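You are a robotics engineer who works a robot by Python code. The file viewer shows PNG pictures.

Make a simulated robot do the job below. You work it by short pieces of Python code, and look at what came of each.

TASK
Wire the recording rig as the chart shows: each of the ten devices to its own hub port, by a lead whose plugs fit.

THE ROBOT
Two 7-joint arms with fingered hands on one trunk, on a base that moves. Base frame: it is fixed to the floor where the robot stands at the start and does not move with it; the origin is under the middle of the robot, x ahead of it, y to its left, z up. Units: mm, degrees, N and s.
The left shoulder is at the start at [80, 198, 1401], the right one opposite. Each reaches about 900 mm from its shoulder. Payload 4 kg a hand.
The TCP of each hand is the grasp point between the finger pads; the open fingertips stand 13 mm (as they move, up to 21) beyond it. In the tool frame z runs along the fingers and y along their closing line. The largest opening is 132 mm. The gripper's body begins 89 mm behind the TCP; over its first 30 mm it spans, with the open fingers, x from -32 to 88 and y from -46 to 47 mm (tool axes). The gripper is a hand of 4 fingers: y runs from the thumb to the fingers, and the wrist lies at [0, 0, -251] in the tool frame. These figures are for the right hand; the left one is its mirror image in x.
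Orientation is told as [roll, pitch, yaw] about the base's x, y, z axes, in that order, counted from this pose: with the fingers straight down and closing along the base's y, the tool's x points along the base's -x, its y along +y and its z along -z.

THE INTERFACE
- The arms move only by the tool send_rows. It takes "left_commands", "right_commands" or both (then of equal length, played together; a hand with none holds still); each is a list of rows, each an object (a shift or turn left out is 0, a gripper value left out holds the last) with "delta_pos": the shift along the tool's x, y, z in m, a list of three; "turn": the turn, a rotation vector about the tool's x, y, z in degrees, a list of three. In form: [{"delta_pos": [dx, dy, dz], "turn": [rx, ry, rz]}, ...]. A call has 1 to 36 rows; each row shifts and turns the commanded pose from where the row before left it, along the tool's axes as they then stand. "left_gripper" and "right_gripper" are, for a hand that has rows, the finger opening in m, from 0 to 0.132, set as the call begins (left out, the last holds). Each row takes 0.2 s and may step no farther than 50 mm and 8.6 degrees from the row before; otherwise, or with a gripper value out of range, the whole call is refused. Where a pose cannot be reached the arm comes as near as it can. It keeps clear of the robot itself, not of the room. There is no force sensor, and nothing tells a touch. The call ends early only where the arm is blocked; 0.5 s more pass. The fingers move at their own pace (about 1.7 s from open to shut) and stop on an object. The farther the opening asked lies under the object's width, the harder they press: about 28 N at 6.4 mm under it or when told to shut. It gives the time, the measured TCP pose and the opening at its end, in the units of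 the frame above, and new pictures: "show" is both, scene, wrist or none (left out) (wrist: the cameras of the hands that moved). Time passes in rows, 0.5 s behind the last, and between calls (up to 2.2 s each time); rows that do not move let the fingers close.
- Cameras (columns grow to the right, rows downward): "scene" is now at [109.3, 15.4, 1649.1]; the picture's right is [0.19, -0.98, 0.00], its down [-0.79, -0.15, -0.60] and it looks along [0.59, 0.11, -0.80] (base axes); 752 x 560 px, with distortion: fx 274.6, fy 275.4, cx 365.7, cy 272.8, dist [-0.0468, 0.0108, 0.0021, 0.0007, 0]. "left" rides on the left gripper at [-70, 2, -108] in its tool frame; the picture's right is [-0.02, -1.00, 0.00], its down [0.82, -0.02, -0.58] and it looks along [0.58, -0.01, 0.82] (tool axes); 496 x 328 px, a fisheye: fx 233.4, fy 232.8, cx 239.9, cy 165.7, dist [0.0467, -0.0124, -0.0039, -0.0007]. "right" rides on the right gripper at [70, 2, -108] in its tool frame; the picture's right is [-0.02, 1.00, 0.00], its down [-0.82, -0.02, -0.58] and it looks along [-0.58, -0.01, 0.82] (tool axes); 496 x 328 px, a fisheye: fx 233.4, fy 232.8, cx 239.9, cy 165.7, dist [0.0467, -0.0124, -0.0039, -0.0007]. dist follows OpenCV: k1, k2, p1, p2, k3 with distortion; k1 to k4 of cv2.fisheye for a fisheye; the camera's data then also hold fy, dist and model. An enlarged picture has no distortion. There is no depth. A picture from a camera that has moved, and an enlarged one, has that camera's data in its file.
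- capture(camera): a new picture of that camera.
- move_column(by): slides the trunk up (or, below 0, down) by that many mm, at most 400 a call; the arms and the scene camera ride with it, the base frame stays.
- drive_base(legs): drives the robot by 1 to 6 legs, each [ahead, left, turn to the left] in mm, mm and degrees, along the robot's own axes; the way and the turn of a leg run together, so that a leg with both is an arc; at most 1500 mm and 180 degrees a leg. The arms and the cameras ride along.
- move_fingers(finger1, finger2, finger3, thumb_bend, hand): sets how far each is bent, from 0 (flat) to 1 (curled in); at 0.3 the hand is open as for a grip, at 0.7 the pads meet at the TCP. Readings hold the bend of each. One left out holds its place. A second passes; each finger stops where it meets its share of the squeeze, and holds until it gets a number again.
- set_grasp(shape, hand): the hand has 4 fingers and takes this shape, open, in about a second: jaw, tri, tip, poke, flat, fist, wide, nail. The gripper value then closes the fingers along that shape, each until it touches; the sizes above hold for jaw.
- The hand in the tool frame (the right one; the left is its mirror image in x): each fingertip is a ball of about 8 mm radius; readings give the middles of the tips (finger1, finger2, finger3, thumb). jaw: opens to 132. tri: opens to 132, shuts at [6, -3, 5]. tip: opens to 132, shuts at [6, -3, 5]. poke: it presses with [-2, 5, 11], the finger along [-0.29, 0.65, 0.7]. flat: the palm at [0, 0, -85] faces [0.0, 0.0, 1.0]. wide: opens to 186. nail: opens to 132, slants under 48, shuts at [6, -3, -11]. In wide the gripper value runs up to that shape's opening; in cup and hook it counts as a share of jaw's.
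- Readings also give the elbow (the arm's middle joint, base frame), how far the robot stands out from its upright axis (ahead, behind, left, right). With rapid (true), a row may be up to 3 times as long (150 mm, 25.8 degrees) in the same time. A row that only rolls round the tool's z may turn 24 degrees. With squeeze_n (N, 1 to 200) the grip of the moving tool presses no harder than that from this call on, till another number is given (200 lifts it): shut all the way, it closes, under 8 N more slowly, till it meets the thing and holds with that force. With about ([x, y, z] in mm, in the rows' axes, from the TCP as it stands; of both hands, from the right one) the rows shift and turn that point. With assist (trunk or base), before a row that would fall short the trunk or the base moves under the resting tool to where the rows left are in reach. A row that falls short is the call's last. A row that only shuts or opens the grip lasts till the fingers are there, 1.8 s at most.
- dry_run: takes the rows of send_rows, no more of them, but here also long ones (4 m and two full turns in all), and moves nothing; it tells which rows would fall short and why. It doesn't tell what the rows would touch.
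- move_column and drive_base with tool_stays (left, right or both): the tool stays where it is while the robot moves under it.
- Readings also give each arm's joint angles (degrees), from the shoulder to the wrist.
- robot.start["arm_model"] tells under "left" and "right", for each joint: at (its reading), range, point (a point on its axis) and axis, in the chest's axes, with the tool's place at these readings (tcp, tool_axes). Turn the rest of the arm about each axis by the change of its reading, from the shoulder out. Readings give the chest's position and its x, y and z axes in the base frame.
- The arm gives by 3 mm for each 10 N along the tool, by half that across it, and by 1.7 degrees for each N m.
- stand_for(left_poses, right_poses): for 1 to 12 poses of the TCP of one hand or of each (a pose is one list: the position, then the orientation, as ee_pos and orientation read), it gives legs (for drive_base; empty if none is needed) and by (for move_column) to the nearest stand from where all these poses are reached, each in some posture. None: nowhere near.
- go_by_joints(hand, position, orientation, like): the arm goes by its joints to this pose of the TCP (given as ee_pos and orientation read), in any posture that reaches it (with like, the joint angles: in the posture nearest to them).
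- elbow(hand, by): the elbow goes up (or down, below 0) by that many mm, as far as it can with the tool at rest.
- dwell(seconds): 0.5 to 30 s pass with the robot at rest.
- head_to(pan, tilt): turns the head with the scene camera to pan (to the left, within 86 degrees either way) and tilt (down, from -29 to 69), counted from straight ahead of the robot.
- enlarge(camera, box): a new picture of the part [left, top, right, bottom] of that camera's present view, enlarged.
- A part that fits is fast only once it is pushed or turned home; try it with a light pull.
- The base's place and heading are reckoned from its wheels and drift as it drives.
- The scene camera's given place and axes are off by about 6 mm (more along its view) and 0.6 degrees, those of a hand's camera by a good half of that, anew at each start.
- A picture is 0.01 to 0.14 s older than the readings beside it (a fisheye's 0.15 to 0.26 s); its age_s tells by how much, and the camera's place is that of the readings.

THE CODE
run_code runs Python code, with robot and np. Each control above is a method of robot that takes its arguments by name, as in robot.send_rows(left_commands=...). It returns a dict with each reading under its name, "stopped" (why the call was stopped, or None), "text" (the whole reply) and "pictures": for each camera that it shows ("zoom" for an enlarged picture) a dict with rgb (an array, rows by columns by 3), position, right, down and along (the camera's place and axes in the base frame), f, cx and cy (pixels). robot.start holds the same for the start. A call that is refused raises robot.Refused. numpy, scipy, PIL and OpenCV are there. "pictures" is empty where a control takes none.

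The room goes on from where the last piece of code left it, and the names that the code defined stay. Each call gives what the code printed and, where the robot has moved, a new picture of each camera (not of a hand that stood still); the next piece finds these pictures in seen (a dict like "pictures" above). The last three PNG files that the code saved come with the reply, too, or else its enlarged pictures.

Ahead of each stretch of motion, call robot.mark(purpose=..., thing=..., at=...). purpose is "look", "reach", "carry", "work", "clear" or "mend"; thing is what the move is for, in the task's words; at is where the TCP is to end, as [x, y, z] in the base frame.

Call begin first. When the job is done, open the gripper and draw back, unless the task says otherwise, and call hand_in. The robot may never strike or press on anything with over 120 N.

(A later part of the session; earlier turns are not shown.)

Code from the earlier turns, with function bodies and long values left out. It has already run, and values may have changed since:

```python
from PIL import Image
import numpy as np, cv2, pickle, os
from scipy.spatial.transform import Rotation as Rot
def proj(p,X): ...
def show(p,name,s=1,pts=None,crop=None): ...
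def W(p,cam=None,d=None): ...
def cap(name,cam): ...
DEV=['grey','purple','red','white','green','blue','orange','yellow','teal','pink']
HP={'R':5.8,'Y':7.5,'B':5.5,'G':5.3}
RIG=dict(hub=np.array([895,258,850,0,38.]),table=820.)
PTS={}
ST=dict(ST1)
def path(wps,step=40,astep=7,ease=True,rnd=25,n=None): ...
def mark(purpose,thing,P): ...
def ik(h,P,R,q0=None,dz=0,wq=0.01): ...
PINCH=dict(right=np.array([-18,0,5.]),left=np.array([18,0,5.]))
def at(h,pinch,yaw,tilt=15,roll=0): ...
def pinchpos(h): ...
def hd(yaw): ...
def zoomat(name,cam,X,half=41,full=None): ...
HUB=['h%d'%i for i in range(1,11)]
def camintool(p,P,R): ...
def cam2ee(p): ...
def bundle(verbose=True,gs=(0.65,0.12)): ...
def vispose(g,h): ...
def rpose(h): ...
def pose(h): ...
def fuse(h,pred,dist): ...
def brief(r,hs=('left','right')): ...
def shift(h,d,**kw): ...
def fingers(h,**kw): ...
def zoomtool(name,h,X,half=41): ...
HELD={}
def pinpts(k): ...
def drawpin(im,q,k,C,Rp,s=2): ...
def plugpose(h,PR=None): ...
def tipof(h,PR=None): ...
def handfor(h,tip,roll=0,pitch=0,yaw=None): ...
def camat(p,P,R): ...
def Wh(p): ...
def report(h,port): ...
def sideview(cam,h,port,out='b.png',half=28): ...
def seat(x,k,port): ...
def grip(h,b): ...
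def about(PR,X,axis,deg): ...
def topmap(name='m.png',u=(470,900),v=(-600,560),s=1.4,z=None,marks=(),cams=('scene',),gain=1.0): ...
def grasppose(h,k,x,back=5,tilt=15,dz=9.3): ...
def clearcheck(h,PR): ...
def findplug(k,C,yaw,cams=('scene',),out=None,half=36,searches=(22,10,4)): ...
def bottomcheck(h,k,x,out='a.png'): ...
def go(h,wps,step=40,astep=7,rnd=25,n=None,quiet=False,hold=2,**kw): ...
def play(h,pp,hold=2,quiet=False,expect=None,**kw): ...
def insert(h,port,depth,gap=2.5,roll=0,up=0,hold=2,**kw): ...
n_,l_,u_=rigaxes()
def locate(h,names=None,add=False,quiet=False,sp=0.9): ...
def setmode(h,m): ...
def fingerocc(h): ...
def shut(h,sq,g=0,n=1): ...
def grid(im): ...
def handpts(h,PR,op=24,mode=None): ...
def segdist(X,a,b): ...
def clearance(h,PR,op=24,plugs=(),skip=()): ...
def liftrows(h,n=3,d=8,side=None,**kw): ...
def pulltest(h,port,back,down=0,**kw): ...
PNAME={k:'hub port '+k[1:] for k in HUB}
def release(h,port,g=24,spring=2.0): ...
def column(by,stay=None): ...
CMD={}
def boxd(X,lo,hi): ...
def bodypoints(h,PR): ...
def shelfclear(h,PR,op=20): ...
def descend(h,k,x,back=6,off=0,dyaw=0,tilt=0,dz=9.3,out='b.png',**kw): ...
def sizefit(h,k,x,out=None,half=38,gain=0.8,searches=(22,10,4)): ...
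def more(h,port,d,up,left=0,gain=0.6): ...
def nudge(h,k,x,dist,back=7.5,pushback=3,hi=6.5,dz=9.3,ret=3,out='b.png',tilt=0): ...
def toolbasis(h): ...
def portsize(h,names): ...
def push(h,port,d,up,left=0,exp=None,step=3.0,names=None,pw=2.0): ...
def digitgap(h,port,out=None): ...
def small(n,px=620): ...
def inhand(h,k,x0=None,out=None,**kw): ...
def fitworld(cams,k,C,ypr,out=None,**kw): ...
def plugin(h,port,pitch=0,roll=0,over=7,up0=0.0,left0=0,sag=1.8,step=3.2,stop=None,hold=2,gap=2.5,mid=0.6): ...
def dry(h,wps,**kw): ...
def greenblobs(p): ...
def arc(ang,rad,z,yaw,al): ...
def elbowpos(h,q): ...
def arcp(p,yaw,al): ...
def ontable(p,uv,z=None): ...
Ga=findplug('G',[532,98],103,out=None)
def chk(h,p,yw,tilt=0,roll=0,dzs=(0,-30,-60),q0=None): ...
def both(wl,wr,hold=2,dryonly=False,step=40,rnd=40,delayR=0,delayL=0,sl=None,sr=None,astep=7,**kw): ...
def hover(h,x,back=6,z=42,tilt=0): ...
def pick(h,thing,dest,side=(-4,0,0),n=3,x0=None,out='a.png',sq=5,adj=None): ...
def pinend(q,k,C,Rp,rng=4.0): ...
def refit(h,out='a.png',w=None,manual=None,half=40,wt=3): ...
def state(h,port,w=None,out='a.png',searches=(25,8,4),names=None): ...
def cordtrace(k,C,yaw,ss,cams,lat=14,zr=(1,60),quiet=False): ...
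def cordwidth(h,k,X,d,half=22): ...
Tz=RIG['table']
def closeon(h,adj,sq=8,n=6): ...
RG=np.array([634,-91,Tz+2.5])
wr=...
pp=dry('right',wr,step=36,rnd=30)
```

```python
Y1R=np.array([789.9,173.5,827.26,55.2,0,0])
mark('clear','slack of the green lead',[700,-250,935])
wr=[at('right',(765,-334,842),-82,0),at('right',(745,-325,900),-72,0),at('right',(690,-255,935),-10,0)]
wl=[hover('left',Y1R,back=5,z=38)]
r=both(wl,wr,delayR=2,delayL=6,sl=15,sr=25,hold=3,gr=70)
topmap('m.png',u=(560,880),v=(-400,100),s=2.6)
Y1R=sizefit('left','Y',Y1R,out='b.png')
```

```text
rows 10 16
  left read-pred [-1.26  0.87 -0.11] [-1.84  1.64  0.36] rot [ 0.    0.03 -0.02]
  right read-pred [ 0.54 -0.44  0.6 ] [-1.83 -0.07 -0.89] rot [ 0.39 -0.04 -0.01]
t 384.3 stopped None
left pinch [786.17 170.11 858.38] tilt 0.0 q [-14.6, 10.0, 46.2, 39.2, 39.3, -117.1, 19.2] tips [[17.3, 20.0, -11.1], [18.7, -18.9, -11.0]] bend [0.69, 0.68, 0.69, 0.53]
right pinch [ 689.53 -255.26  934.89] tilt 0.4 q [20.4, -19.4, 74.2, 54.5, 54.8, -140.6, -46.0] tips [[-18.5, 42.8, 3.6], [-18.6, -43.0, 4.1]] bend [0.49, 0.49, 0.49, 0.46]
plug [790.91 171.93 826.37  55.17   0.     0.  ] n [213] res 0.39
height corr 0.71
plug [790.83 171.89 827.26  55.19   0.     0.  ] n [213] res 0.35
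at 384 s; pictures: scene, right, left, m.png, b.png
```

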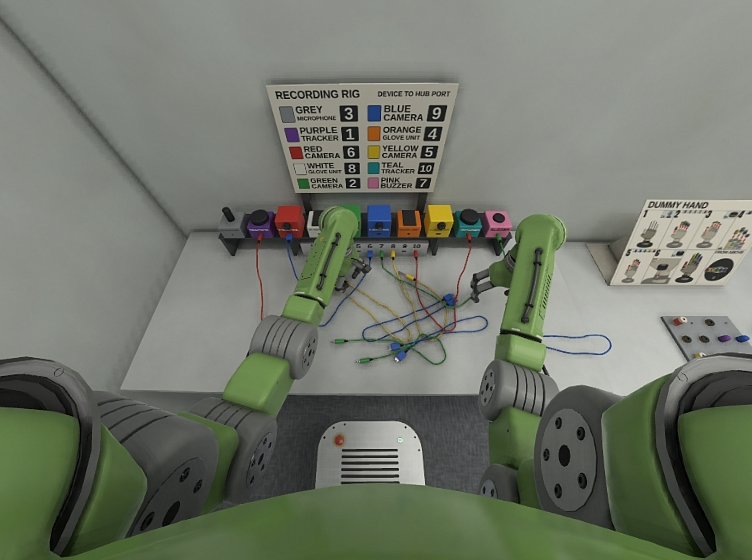

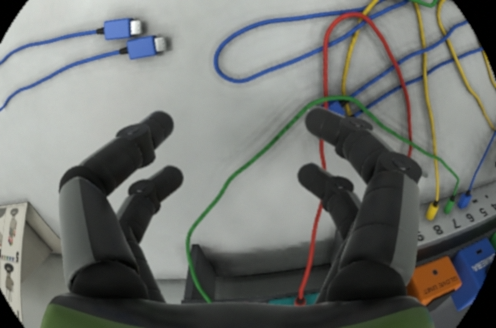

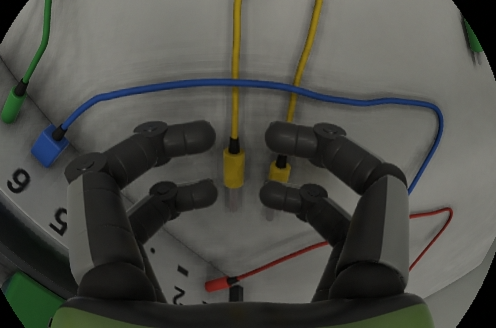

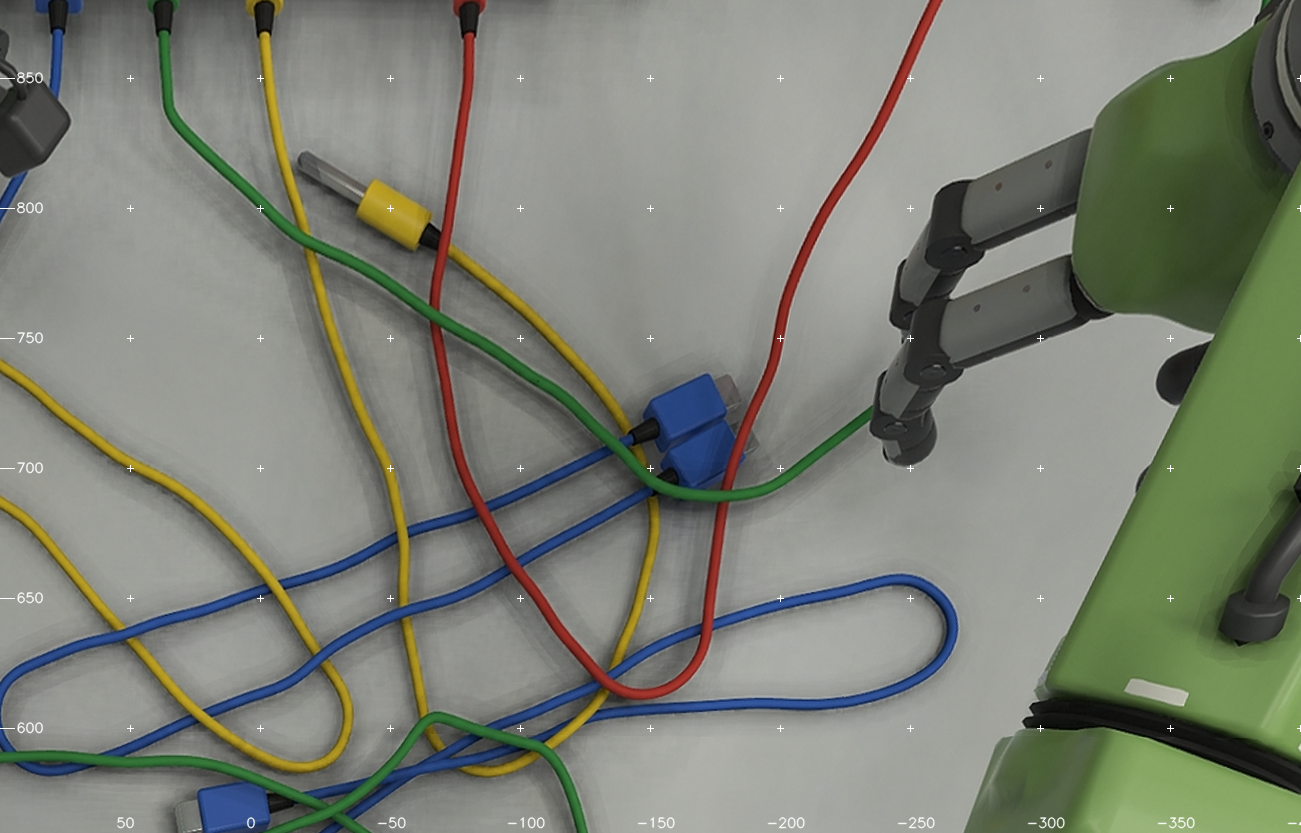

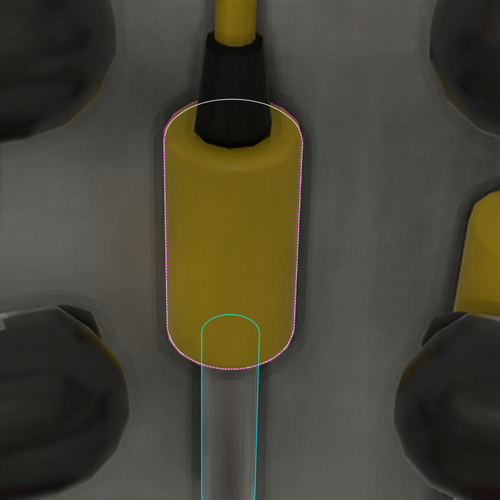

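```python
def slidein(h,k,x,steps,out='b.png',tilt=0,dz=9.3,step=6,**kw):
    "steps: (back, left, height over the gripping height)"
    yw=x[3]; f=hd(yw); lf=hd(yw+90); G=x[:3].copy(); G[2]=RIG['table']+dz
    pp=path([pose(h)]+[at(h,G-b*f+s*lf+[0,0,z],yw,tilt) for b,s,z in steps],step=step,rnd=2.5,ease=False)
    r=play(h,pp,hold=2,**kw); HELD[h]=(k,np.array([steps[-1][0],0,HP[k]-dz,0,0,0.]))
    return inhand(h,k,out=out,searches=(70,35,12,4),w=[.1,.1,1,.03,3,3 if k=='B' else 10])
mark('reach','yellow plug for hub port 4',np.r_[Y1R[:2],830])
x=slidein('left','Y',Y1R,[(4,0,16),(4,0,7.5),(4,-9,7),(5,-16,3.5),(7,-23.5,0.8),(8,-22,0)],gl=18)
```

```text
left read-pred [ 0.04  0.95 -1.01] [-0.98  1.05 -0.76] rot [0.01 0.06 0.03]
t 386.8 stopped None
left pinch [804.09 153.27 829.16] tilt 0.1 q [-15.9, 19.3, 36.1, 33.6, 34.5, -107.9, 15.7] tips [[18.3, 16.5, -11.1], [17.7, -17.4, -10.6]] bend [0.7, 0.7, 0.7, 0.55]
in hand [ 5.5   2.28 -2.73 -2.61  3.    0.  ] +- [0.15 0.01 0.16 0.07 0.39 0.1 ] n 201 res 0.25
at 387 s; pictures: scene, left, b.png
```

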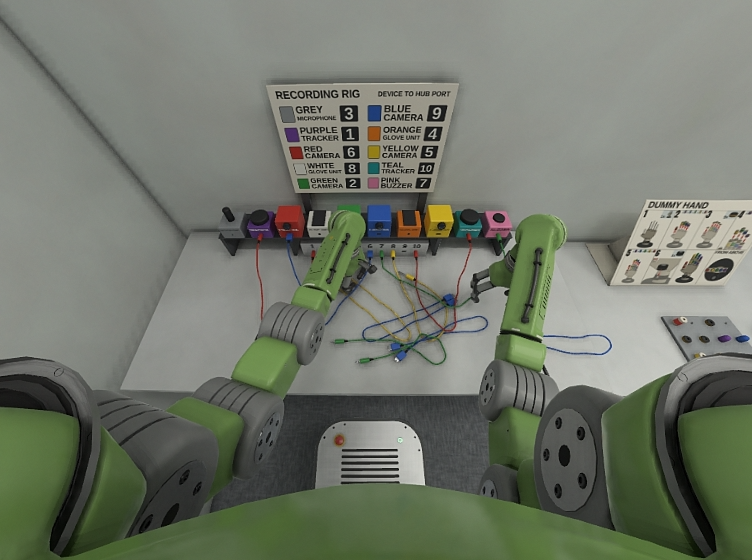

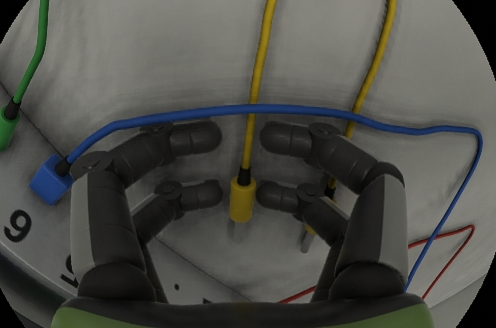

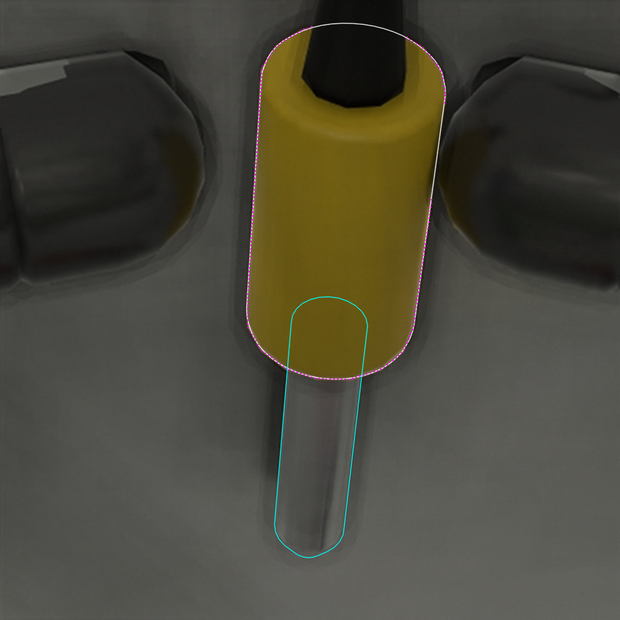

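```python
h='left'; P,R=pose(h); d=-2.4*hd(55)+1.5*hd(145)
r=play(h,[(P,R),(P+d,R)],hold=0,quiet=True); HELD[h]=('Y',np.array([7.9,0.8,-2.7,-2.6,2,0]))
x=pick(h,'yellow plug for hub port 4',PTS['h4']-[50,0,0],side=(-2,-2,0),n=3)
x=refit(h,out='b.png')
```

```text
left read-pred [ 1.57 -0.54 -0.66] [-0.23 -0.21 -1.34] rot [-0.04 -0.05 -0.  ]
t 387.9 w 8.4 [[-18.8, 9.1, -11.2], [18.1, 13.9, -11.4], [18.2, -14.0, -10.9], [-19.1, -9.5, -10.8]]
wait 4.1 [[-18.2, 5.7, -10.7], [18.0, 13.2, -11.7], [17.9, -13.0, -11.9], [-18.3, -7.6, -11.0]]
  left read-pred [ 1.26 -1.19 -1.  ] [ 0.39 -0.16 -0.83] rot [-0.1  -0.01 -0.08]
t 390.4 w 2.4 [[-18.1, 5.1, -11.4], [18.1, 11.9, -12.5], [18.1, -12.1, -11.6], [-18.3, -7.6, -11.0]]
in hand [ 8.96  0.43 -2.17  0.04  4.59  0.  ] +- [0.26 0.02 0.28 0.16 0.63 0.1 ] n 128 res 0.21
pin end [(np.float64(6.6), np.float64(26.75))]
refit [11.25  0.52 -4.65 -0.38 11.32 -0.01] +- [0.14 0.02 0.14 0.17 0.12 0.1 ] n 127 res 0.73 pin -0.20
at 390 s; pictures: scene, left, a.png, b.png
```

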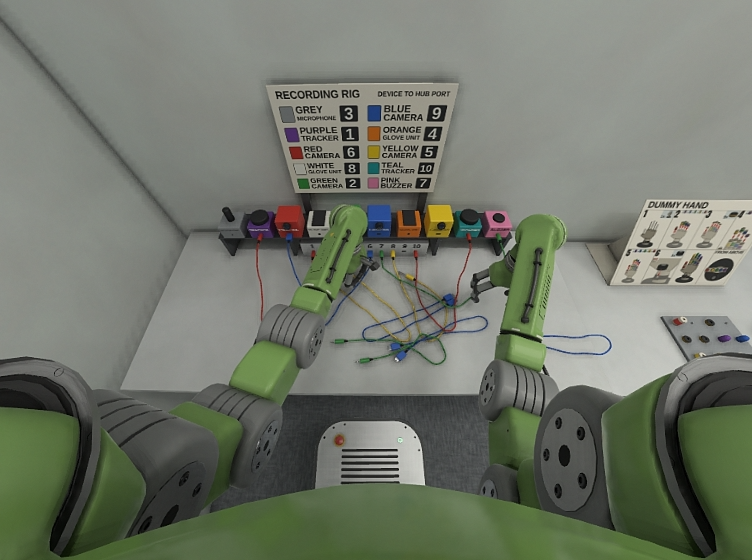

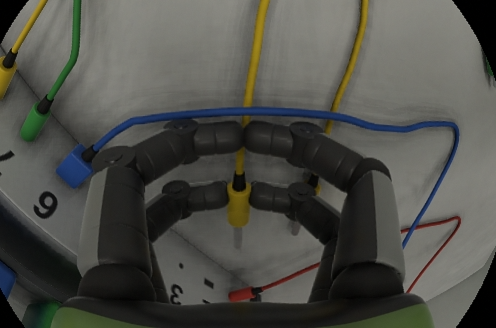

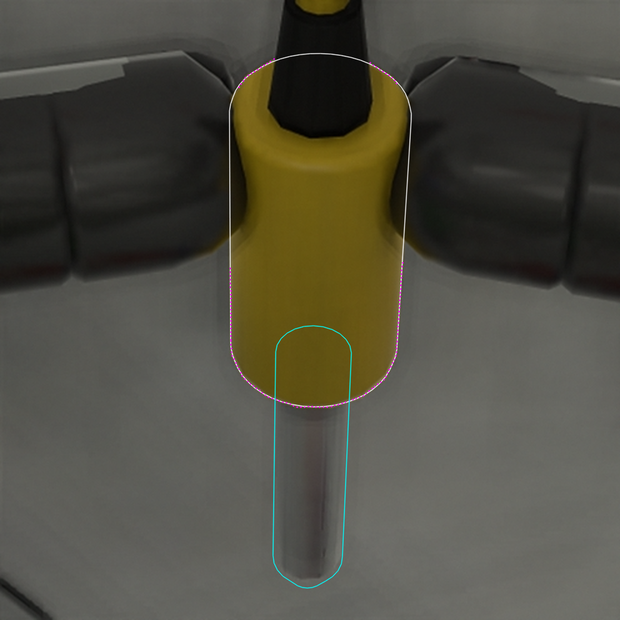

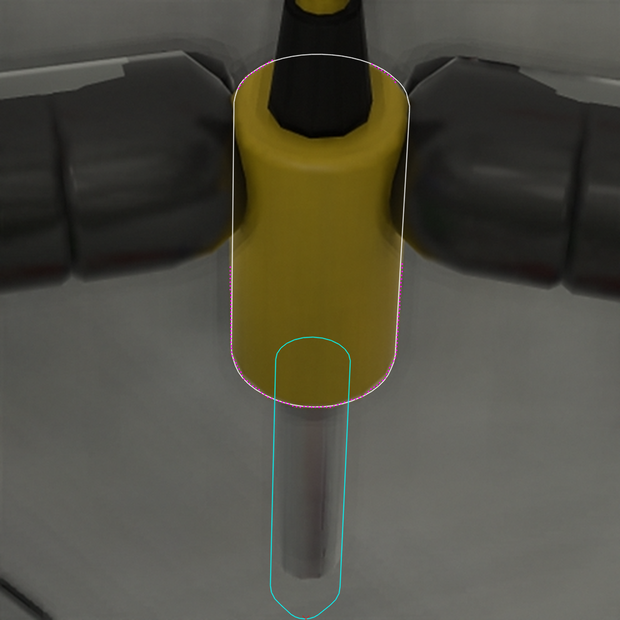

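```python
HELD['left']=('Y',np.array([7.7,0.43,-0.9,0.04,0.9,0]))
YB=np.array([1.2,0,-1.25,0,3.6,0])
def ystate(h,port,out='a.png',names=None):
    k,x=HELD[h]; HELD[h]=(k,x+YB); x=inhand(h,k,out=out,w=[.1,.1,1,.1,.3,10],searches=(25,8,4)); HELD[h]=(k,x-YB)
    d=(tipof(h)[0]-PTS[port])@n_
    locate(h,[n for n in (names or HUB+DEV) if not(n==port and d>-4.5)]); e=report(h,port); print('in hand',HELD[h][1],'pinch',pinchpos(h),'tips',ST[h+'_fingertips']); return e
h='left'; pre=handfor(h,PTS['h4']-8*n_,0,0.3)
clearance(h,handfor(h,PTS['h4']+27.5*n_,0,0.3),op=8); clearance(h,handfor(h,PTS['h4']+20*n_,-7,0.3),op=8);clearance(h,handfor(h,PTS['h4']+20*n_,7,0.3),op=8)
wl=[at(h,(808,152,853),20,0),pre]
r=go(h,wl,step=20,rnd=15,hold=3); e=ystate(h,'h4')
```

```text
clearance {'face': 5.9, 'table': 22.4, 'h6': 23.4}
clearance {'face': 13.4, 'table': 21.0}
clearance {'face': 13.4, 'table': 20.9, 'h6': 17.9}
  left read-pred [ 0.72 -0.4   0.89] [0.71 0.61 0.31] rot [ 0.25 -0.07  0.33]
t 393.6 stopped None
left pinch [829.27 154.05 851.32] tilt 0.6 q [-13.9, 23.6, 32.3, 36.3, 37.1, -113.2, -39.3] tips [[18.1, 11.9, -12.5], [18.1, -12.1, -11.6]] bend [0.76, 0.73, 0.73, 0.85]
in hand [ 9.02  0.4  -1.14  0.11  7.31  0.  ] +- [0.25 0.02 0.27 0.16 0.68 0.1 ] n 133 res 0.20
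locate ['h3', 'h5', 'h9'] corr [-1.06 -0.36  1.91 -0.01 -0.01 -0.02] +- [0.18 0.11 0.17] max res 0.2
tip-port (in,left,up) [-8.67  0.01  5.29] yaw 0.4 pitch 3.2 roll 0.2
in hand [7.82 0.4  0.11 0.11 3.71 0.  ] pinch [828.21 153.68 853.24] tips [[-18.1, 5.1, -11.4], [18.1, 11.9, -12.5], [18.1, -12.1, -11.6], [-19.2, -7.1, -11.4]]
at 394 s; pictures: scene, left, a.png
```

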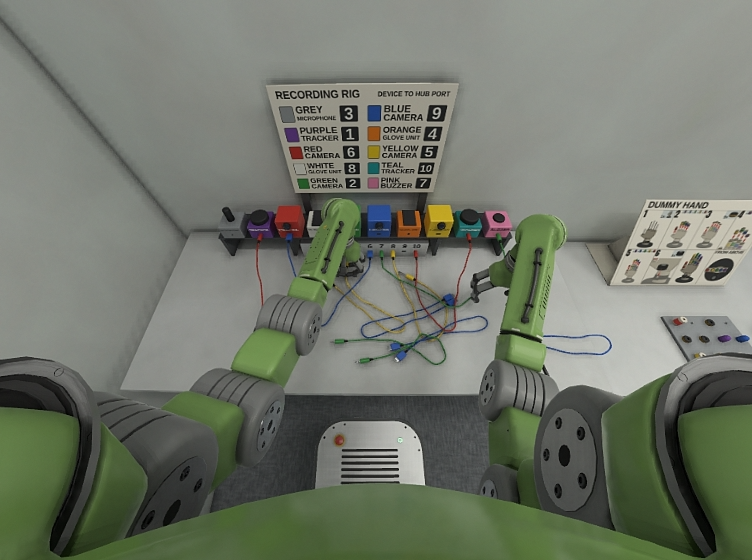

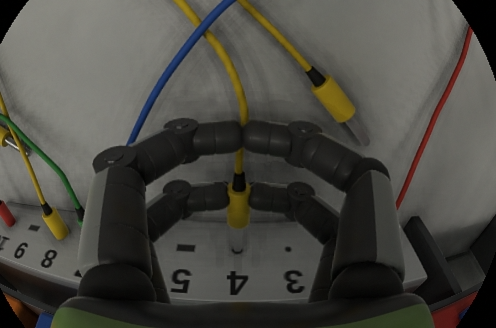

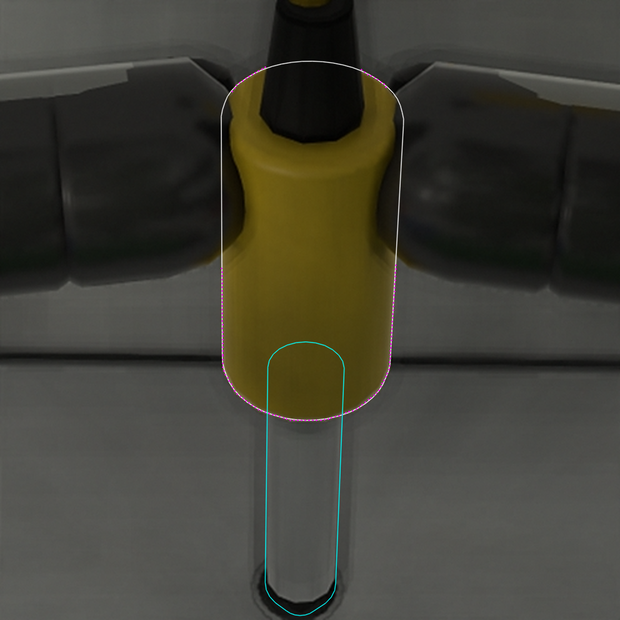

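```python
HELD['left']=('Y',np.array([8.0,0.4,-0.05,0.11,3.7,0]))
r=plugin('left','h4',pitch=0.3,stop=5,step=2.5,up0=0.0); e=ystate('left','h4'); print('cmd-actual',CMD['left'][0]-pose('left')[0])
p=zoomat('_z','left',PTS['h4']-8*n_,36,Wh(cap('_fleft','left'))); im=np.clip(p['rgb']*1.8,0,255).astype(np.uint8); Image.fromarray(cv2.resize(im,None,fx=1.5,fy=1.5)).save('b.png')
```

```text
left read-pred [ 1.28  0.26 -0.62] [ 0.89  1.33 -2.26] rot [-0.29 -0.06  0.03]
t 395.2 stopped None
left pinch [842.11 154.24 850.03] tilt 3.3 q [-13.0, 33.0, 25.5, 29.5, 37.0, -111.0, -41.7] tips [[18.1, 11.9, -12.5], [18.1, -12.1, -11.6]] bend [0.76, 0.73, 0.73, 0.85]
chest [0.0026, -0.0002, 1.0]
in hand [ 8.7   0.47 -0.53  0.5   9.05  0.  ] +- [0.25 0.02 0.26 0.17 0.7  0.1 ] n 134 res 0.24
locate ['h3', 'h5', 'h9'] corr [-0.36 -0.72  0.04  0.11 -0.   -0.08] +- [0.17 0.1  0.16] max res 0.5
tip-port (in,left,up) [ 4.63 -0.05  1.59] yaw 0.3 pitch 2.1 roll -0.2
in hand [7.5  0.47 0.72 0.5  5.45 0.  ] pinch [841.75 153.47 850.07] tips [[-18.1, 5.1, -11.4], [18.1, 11.9, -12.5], [18.1, -12.1, -11.6], [-19.2, -7.1, -11.4]]
cmd-actual [-0.11  0.38  0.59]
at 395 s; pictures: scene, left, a.png, b.png
```

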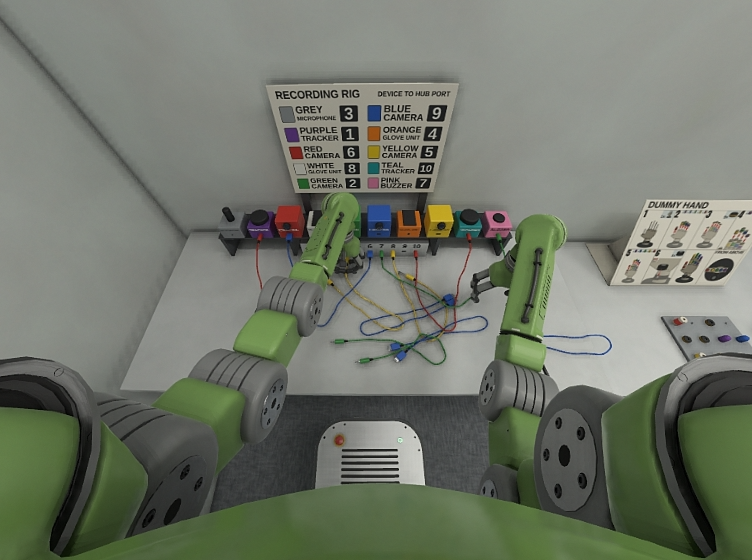

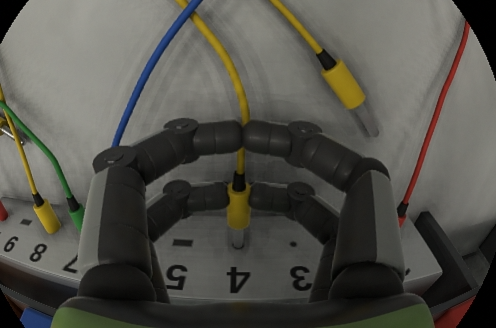

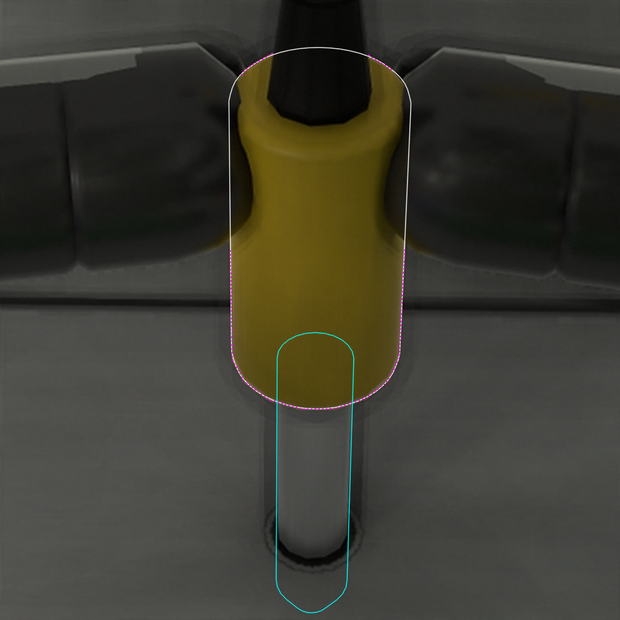

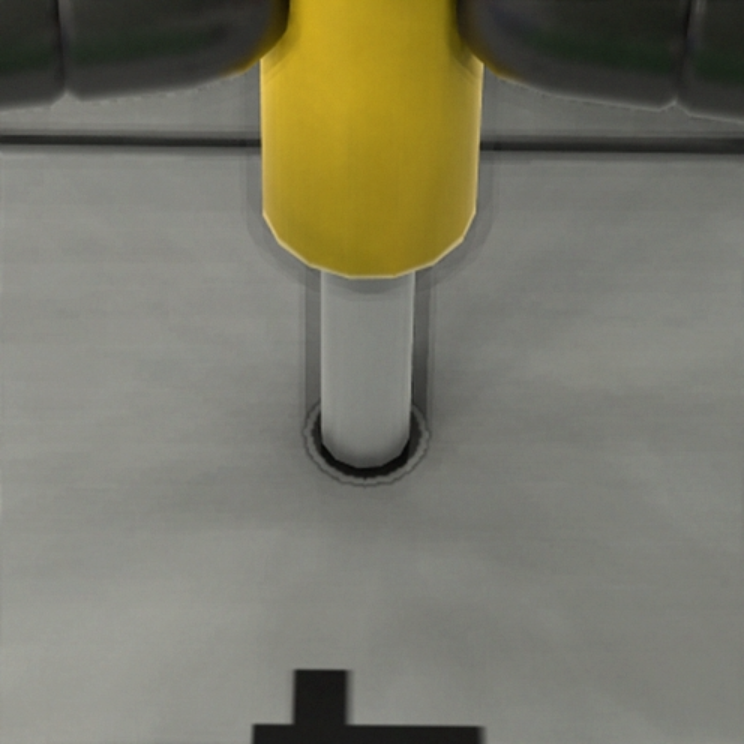

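```python
def twistpush(h,port,d,up0=0,sag=0,amp=6,cyc=1.5,step=2.6,left=0,exp=None,dsag=8):
    P,R=pose(h); n=int(np.ceil(d/step)); X=PTS[port]; pp=[]
    for i in range(n+1):
        t=i/n; Q=Rot.from_rotvec(np.radians(amp*np.sin(2*np.pi*cyc*t))*n_).as_matrix()
        off=d*t*n_+(up0*min(1,t*4)+sag*np.clip(1-(1-t)*d/dsag,0,1))*u_+left*min(1,t*3)*l_
        pp.append((X+Q@(P-X)+off,Q@R))
    mark('work','lead plug into '+PNAME[port],pp[-1][0])
    r=play(h,pp,hold=2,expect=(P+(d if exp is None else exp)*n_+up0*u_,R),quiet=True); CMD[h]=(CMD[h][0]+pp[-1][0]-P,CMD[h][1]); print('chest',ST['chest axes'][2]); return r
r=twistpush('left','h4',d=30,up0=0.9,sag=1.8,amp=5.5,cyc=1.5,exp=23); e=ystate('left','h4'); print('cmd-actual',CMD['left'][0]-pose('left')[0])
```

```text
left read-pred [ 0.34  0.18 -4.23] [ 0.15  1.56 -5.2 ] rot [ 1.07 -2.62 -0.26]
chest [-0.0024, -0.0009, 1.0]
in hand [ 7.63  0.95 -0.06  0.9   7.43  0.  ] +- [0.28 0.02 0.29 0.15 0.74 0.1 ] n 129 res 0.27
locate ['h9'] corr [-2.49 -1.13  0.22 -0.   -0.   -0.04] +- [0.63 0.95 0.51] max res 0.2
tip-port (in,left,up) [23.76 -0.21  0.62] yaw 0.4 pitch 3.1 roll 0.9
in hand [6.43 0.95 1.19 0.9  3.83 0.  ] pinch [862.   152.59 847.54] tips [[-18.1, 5.1, -11.4], [18.3, 11.1, -13.9], [17.2, -12.3, -13.4], [-19.2, -7.1, -11.4]]
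cmd-actual [9.15 0.59 6.65]
at 398 s; pictures: scene, right, left, a.png
```

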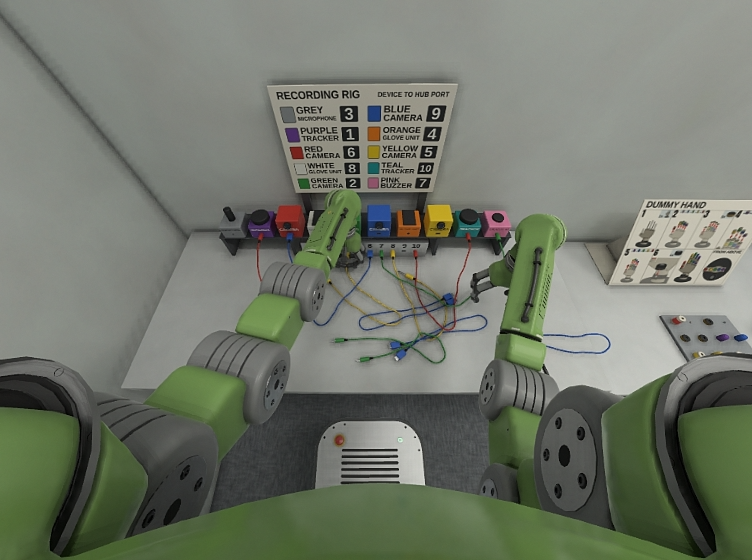

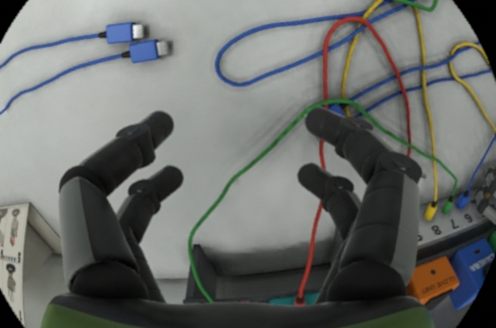

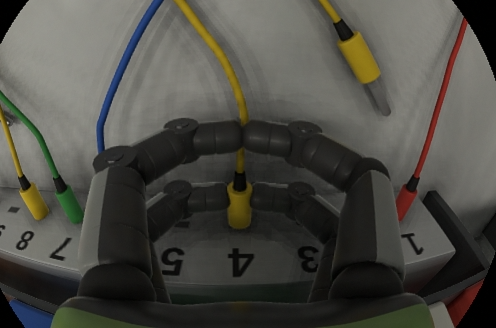

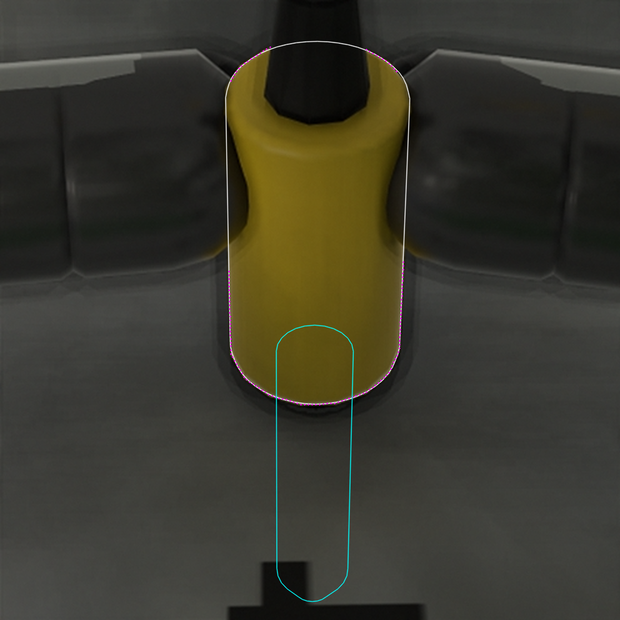

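```python
def ymore(h,port,d,up,left=0,gain=1.0,roll=0):
    P,R=pose(h); v=d*n_+up*u_+left*l_; X=PTS[port]; Q=Rot.from_rotvec(np.radians(roll)*n_).as_matrix()
    pp=[(P,R),(X+Q@(P-X)+v*[.45,.7,.7],Q@R),(P+v,R)]
    r=play(h,pp,hold=2,expect=(P+gain*n_+0.6*up*u_,R),quiet=True); CMD[h]=(CMD[h][0]+v,CMD[h][1]); print('chest',ST['chest axes'][2])
    e=ystate(h,port); print('cmd-actual',CMD[h][0]-pose(h)[0]); return e
g0=digitgap('left','h4')
e=ymore('left','h4',0,3.2,gain=2.5); g1=digitgap('left','h4')
```

```text
edge 2.00 print 16.80 gap 14.80
  left read-pred [ 0.    0.53 -1.69] [-0.21  1.95 -2.61] rot [-0.1   0.02  0.06]
chest [-0.0016, -0.0011, 1.0]
in hand [ 7.77  0.81 -0.11  0.71  6.58  0.  ] +- [0.28 0.03 0.3  0.16 0.72 0.1 ] n 125 res 0.27
locate ['h9'] corr [-0.84 -0.45 -0.    0.   -0.   -0.02] +- [0.5  0.77 0.45] max res 0.1
tip-port (in,left,up) [25.55 -0.34  0.93] yaw 0.3 pitch 2.2 roll 0.8
in hand [6.57 0.81 1.14 0.71 2.98 0.  ] pinch [863.62 152.67 848.52] tips [[-18.1, 5.1, -11.4], [18.3, 11.1, -13.9], [18.1, -11.9, -12.2], [-19.2, -7.1, -11.4]]
cmd-actual [7.54 0.53 8.86]
edge 4.00 print 17.65 gap 13.65
at 399 s; pictures: scene, a.png
```

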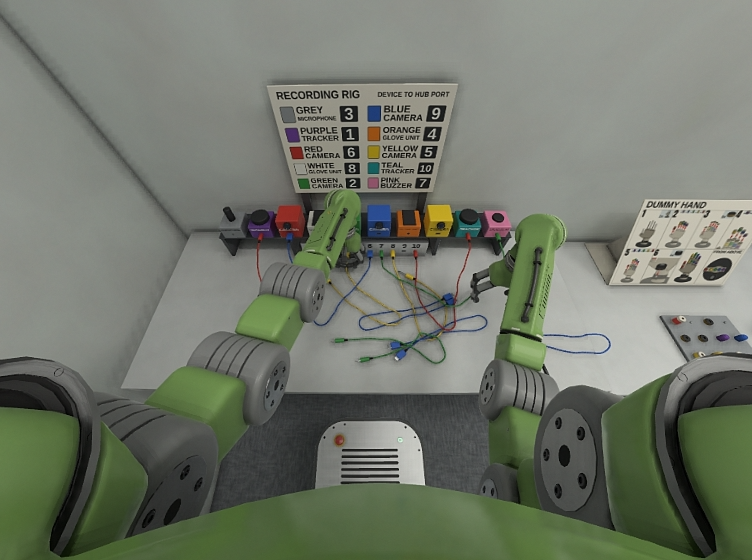

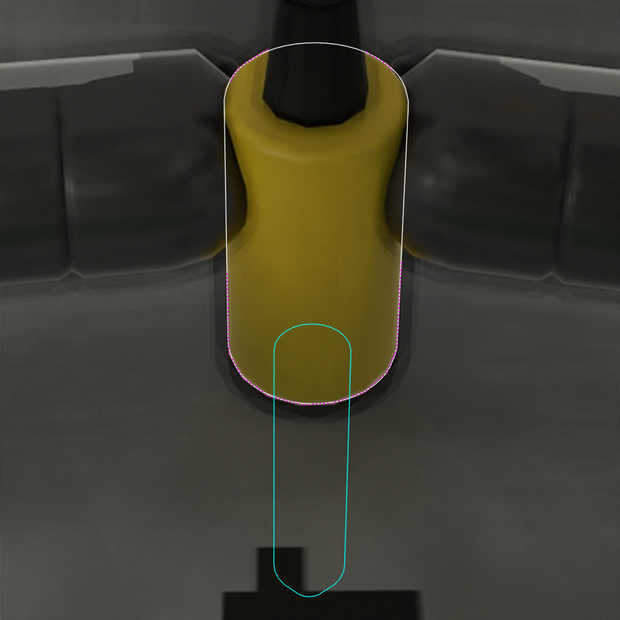

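```python
h='left'; Pc,Rc=CMD[h]; P,R=pose(h)
def tiltof(h,R): 
    f=R@toolbasis(h)[:,0]; return np.degrees(np.arcsin(f[2])),np.degrees(np.arctan2(f[1],f[0])),np.degrees(np.arcsin((R@toolbasis(h)[:,1])[2]))
print('cmd pinch',Pc+Rc@PINCH[h],tiltof(h,Rc),'actual',pinchpos(h),tiltof(h,R))
yw=tiltof(h,Rc)[1]; pc=Pc+Rc@PINCH[h]
tgt=at(h,[865.5,pc[1],850.3],yw,1.2)
mark('mend','yellow plug in hub port 4: stand the hand upright',tgt[0])
pp=path([CMD[h],tgt],step=4,astep=1.6,ease=False)
r=play(h,pp,hold=2,expect=at(h,[864,pc[1],850],yw,1.2)); CMD[h]=tgt; print(tiltof(h,pose(h)[1]),ST['chest axes'][2])
e=ystate(h,'h4'); print('cmd-actual',CMD[h][0]-pose(h)[0]); g1=digitgap('left','h4')
p=zoomat('_z','scene',PTS['blue']+[0,40,20],40); show(p,'b.png',1.2,pts=proj(W(p),np.array([PTS['green'],PTS['blue'],PTS['orange']])))
```

```text
cmd pinch [871.65 153.46 856.54] (np.float64(-3.399993726656288), np.float64(-0.8106410833081467), np.float64(-0.006523697099865624)) actual [863.62 152.67 848.52] (np.float64(-0.747336954651117), np.float64(-1.1091813649522158), np.float64(0.8299860601139942))
  left read-pred [ 1.75 -0.09 -1.53] [ 2.26  1.12 -1.06] rot [ 0.13  0.01 -0.29]
t 400.1 stopped None
left pinch [864.87 153.57 849.43] tilt 1.2 q [-13.1, 35.7, 21.9, 29.5, 32.2, -103.8, -45.4] tips [[17.7, 11.3, -12.0], [18.1, -11.9, -12.2]] bend [0.76, 0.74, 0.73, 0.85]
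(np.float64(1.1867439020920438), np.float64(-1.1001781831731694), np.float64(0.13477403032871924)) [0.0019, -0.0002, 1.0]
in hand [ 7.82  0.56 -0.7   0.63  3.17  0.01] +- [0.28 0.02 0.29 0.17 0.63 0.1 ] n 125 res 0.27
locate ['h9'] corr [ 0.17 -0.24  0.72 -0.02 -0.    0.  ] +- [0.49 0.75 0.44] max res 0.1
tip-port (in,left,up) [27.02  0.09  1.13] yaw 0.2 pitch 0.8 roll 0.1
in hand [ 6.62  0.56  0.55  0.63 -0.43  0.01] pinch [865.04 153.34 850.15] tips [[-18.1, 5.1, -11.4], [17.7, 11.3, -12.0], [18.1, -11.9, -12.2], [-19.2, -7.1, -11.4]]
cmd-actual [0.46 0.01 0.14]
edge 6.45 print 18.55 gap 12.10
at 400 s; pictures: scene, a.png, b.png
```

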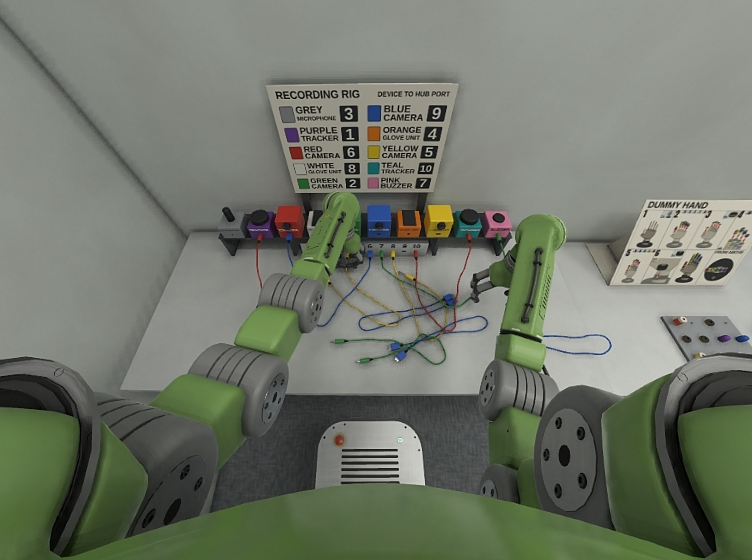

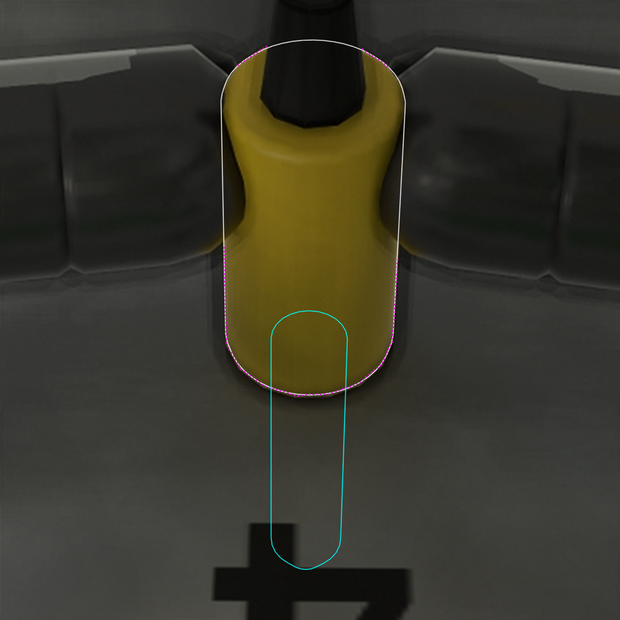

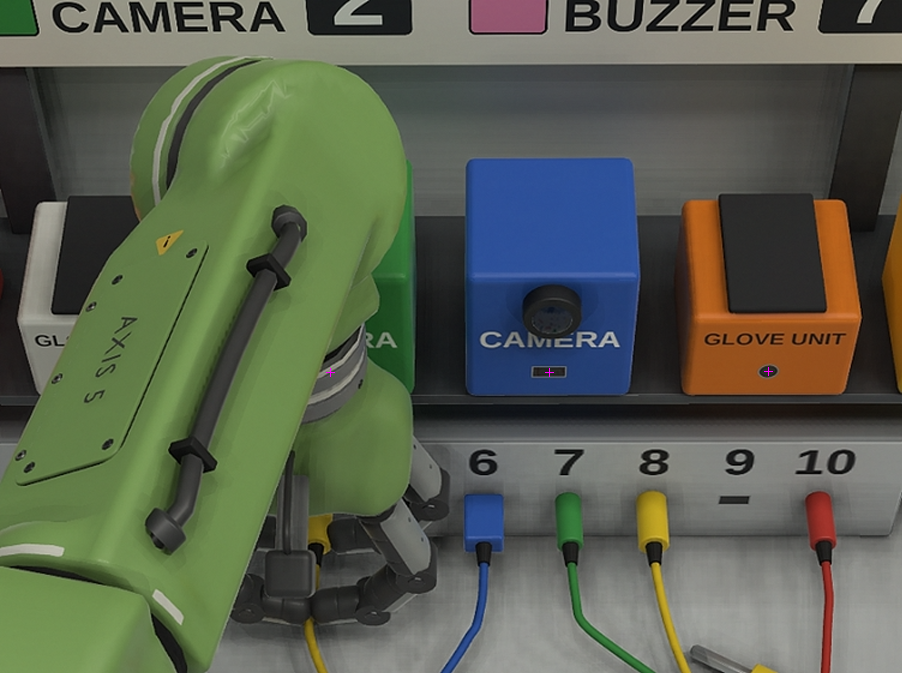

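```python
mark('work','lead plug into hub port 4',pose('left')[0])
e=ymore('left','h4',6.2,1.6,gain=0.7); g2=digitgap('left','h4'); print(tiltof('left',pose('left')[1]))
```

```text
left read-pred [-0.19 -0.03 -2.94] [ 0.37  0.6  -2.13] rot [ 0.1   0.3  -0.13]
chest [0.0002, -0.0005, 1.0]
in hand [ 7.28  0.56 -0.69  0.65  3.1   0.01] +- [0.27 0.02 0.29 0.15 0.63 0.1 ] n 125 res 0.25
locate ['h9'] corr [ 0.02 -0.01  0.05 -0.   -0.    0.  ] +- [0.47 0.73 0.43] max res 0.0
tip-port (in,left,up) [27.3   0.06  0.65] yaw 0.1 pitch 0.4 roll 0.2
in hand [ 6.08  0.56  0.56  0.65 -0.5   0.01] pinch [865.85 153.37 849.97] tips [[-18.1, 5.1, -11.4], [17.7, 11.3, -12.0], [18.1, -11.9, -12.2], [-19.2, -7.1, -11.4]]
cmd-actual [ 5.9  -0.16  1.83]
edge 6.30 print 18.25 gap 11.95
(np.float64(0.8930461935283458), np.float64(-1.2231449465794373), np.float64(0.2151519133870732))
at 401 s; pictures: scene, a.png
```

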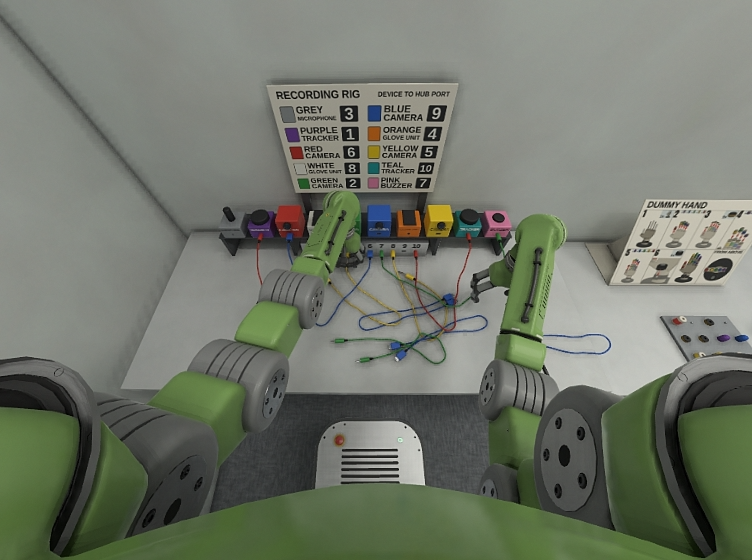

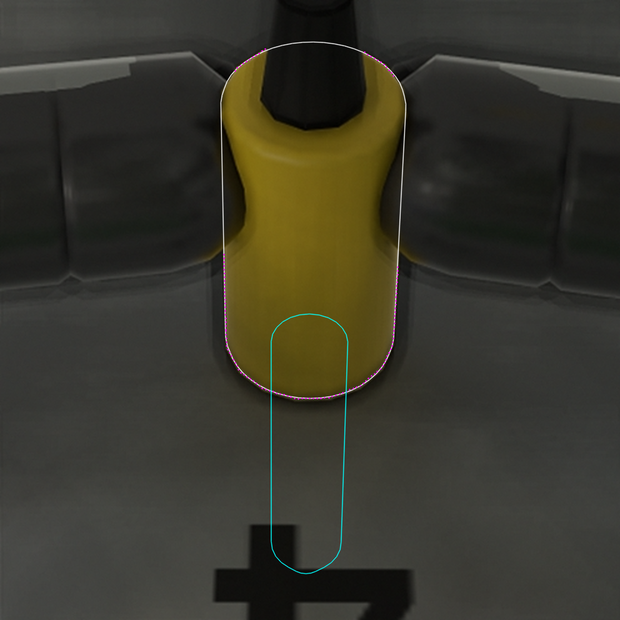

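```python
def ypull(h,port,back,down=0):
    P,R=pose(h); mark('work','plug in %s: light pull'%PNAME[port],P-2*n_); d=-back*n_-down*u_
    r=play(h,[(P,R),(P+d/2,R),(P+d,R)],hold=2,expect=(P-0.8*n_,R),quiet=True); CMD[h]=(CMD[h][0]+d,CMD[h][1]); print('chest',ST['chest axes'][2]); e=ystate(h,port); print('cmd-actual',CMD[h][0]-pose(h)[0]); return e
e=ypull('left','h4',9.0,2.2); g3=digitgap('left','h4')
```

```text
left read-pred [ 0.89  0.5  -1.29] [ 0.71  0.51 -1.26] rot [-0.23 -0.24  0.11]
chest [0.0029, 0.0001, 1.0]
in hand [ 8.18  0.61 -0.77  0.54  2.69  0.01] +- [0.27 0.03 0.28 0.17 0.6  0.1 ] n 123 res 0.25
locate ['h9'] corr [-0.45 -0.22 -0.05  0.   -0.   -0.01] +- [0.49 0.75 0.43] max res 0.1
tip-port (in,left,up) [27.25  0.17 -0.03] yaw 0.1 pitch 0.2 roll -0.0
in hand [ 6.98  0.61  0.48  0.54 -0.91  0.01] pinch [864.9  153.45 849.44] tips [[-18.1, 5.1, -11.4], [17.7, 11.3, -12.0], [18.1, -11.9, -12.2], [-19.2, -7.1, -11.4]]
cmd-actual [-2.19 -0.05  0.24]
edge 5.75 print 17.70 gap 11.95
at 402 s; pictures: scene, a.png
```

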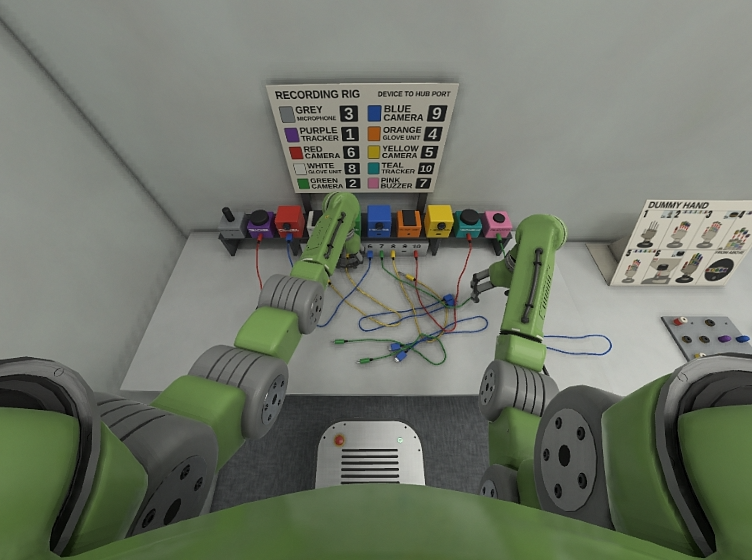

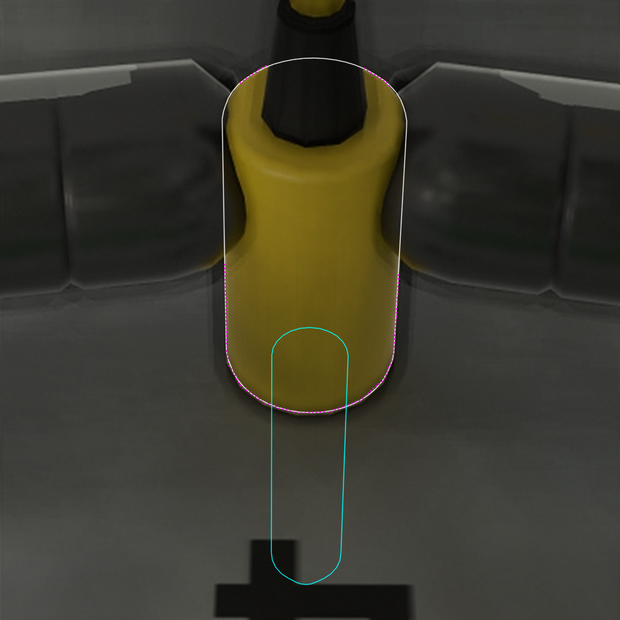

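```python
p0=release('left','h4',g=22)
Ga=findplug('G',Ga[:3],Ga[3]); 
wl=[at('left',p0+[-10,0,24],-1,1),at('left',p0+[-60,0,48],8,0),at('left',(570,105,900),90,0),hover('left',Ga)]
pp=dry('left',wl,step=36,rnd=25)
mark('reach','green plug for hub port 3',wl[-1][0])
r=go('left',wl,step=36,rnd=25,hold=3)
Ga=sizefit('left','G',Ga,out='b.png')
topmap('m.png',u=(460,900),v=(-400,420),s=1.8)
```

```text
t 403.0 w 22.6 [[-17.1, 20.4, -10.9], [17.4, 20.6, -11.5], [17.7, -20.1, -10.2], [-17.9, -20.1, -11.9]]
plug [529.48  96.69 826.24  99.34  -0.     0.  ] n [56] res 0.70
17 rows
every row is in reach
left fingertips at the last pose, as now bent (base frame): [[537.0, 162.0, 860.0], [524.0, 196.0, 860.0], [487.0, 182.0, 860.0], [499.0, 148.0, 860.0]]
  left read-pred [ 1.34 -0.2  -1.81] [-0.27 -0.25 -1.28] rot [-0.32 -0.14  0.4 ]
t 407.1 stopped None
left pinch [530.77  90.61 860.84] tilt 0.4 q [-41.0, -47.1, 86.2, 55.3, 38.4, -115.3, 89.0] tips [[18.0, 19.1, -10.5], [17.8, -18.7, -11.5]] bend [0.69, 0.69, 0.69, 0.53]
plug [528.78  97.93 825.62  99.48   0.     0.  ] n [192] res 0.20
height corr 0.50
plug [528.82  97.79 826.24  99.46  -0.     0.  ] n [191] res 0.27
at 407 s; pictures: scene, left, b.png, m.png
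```

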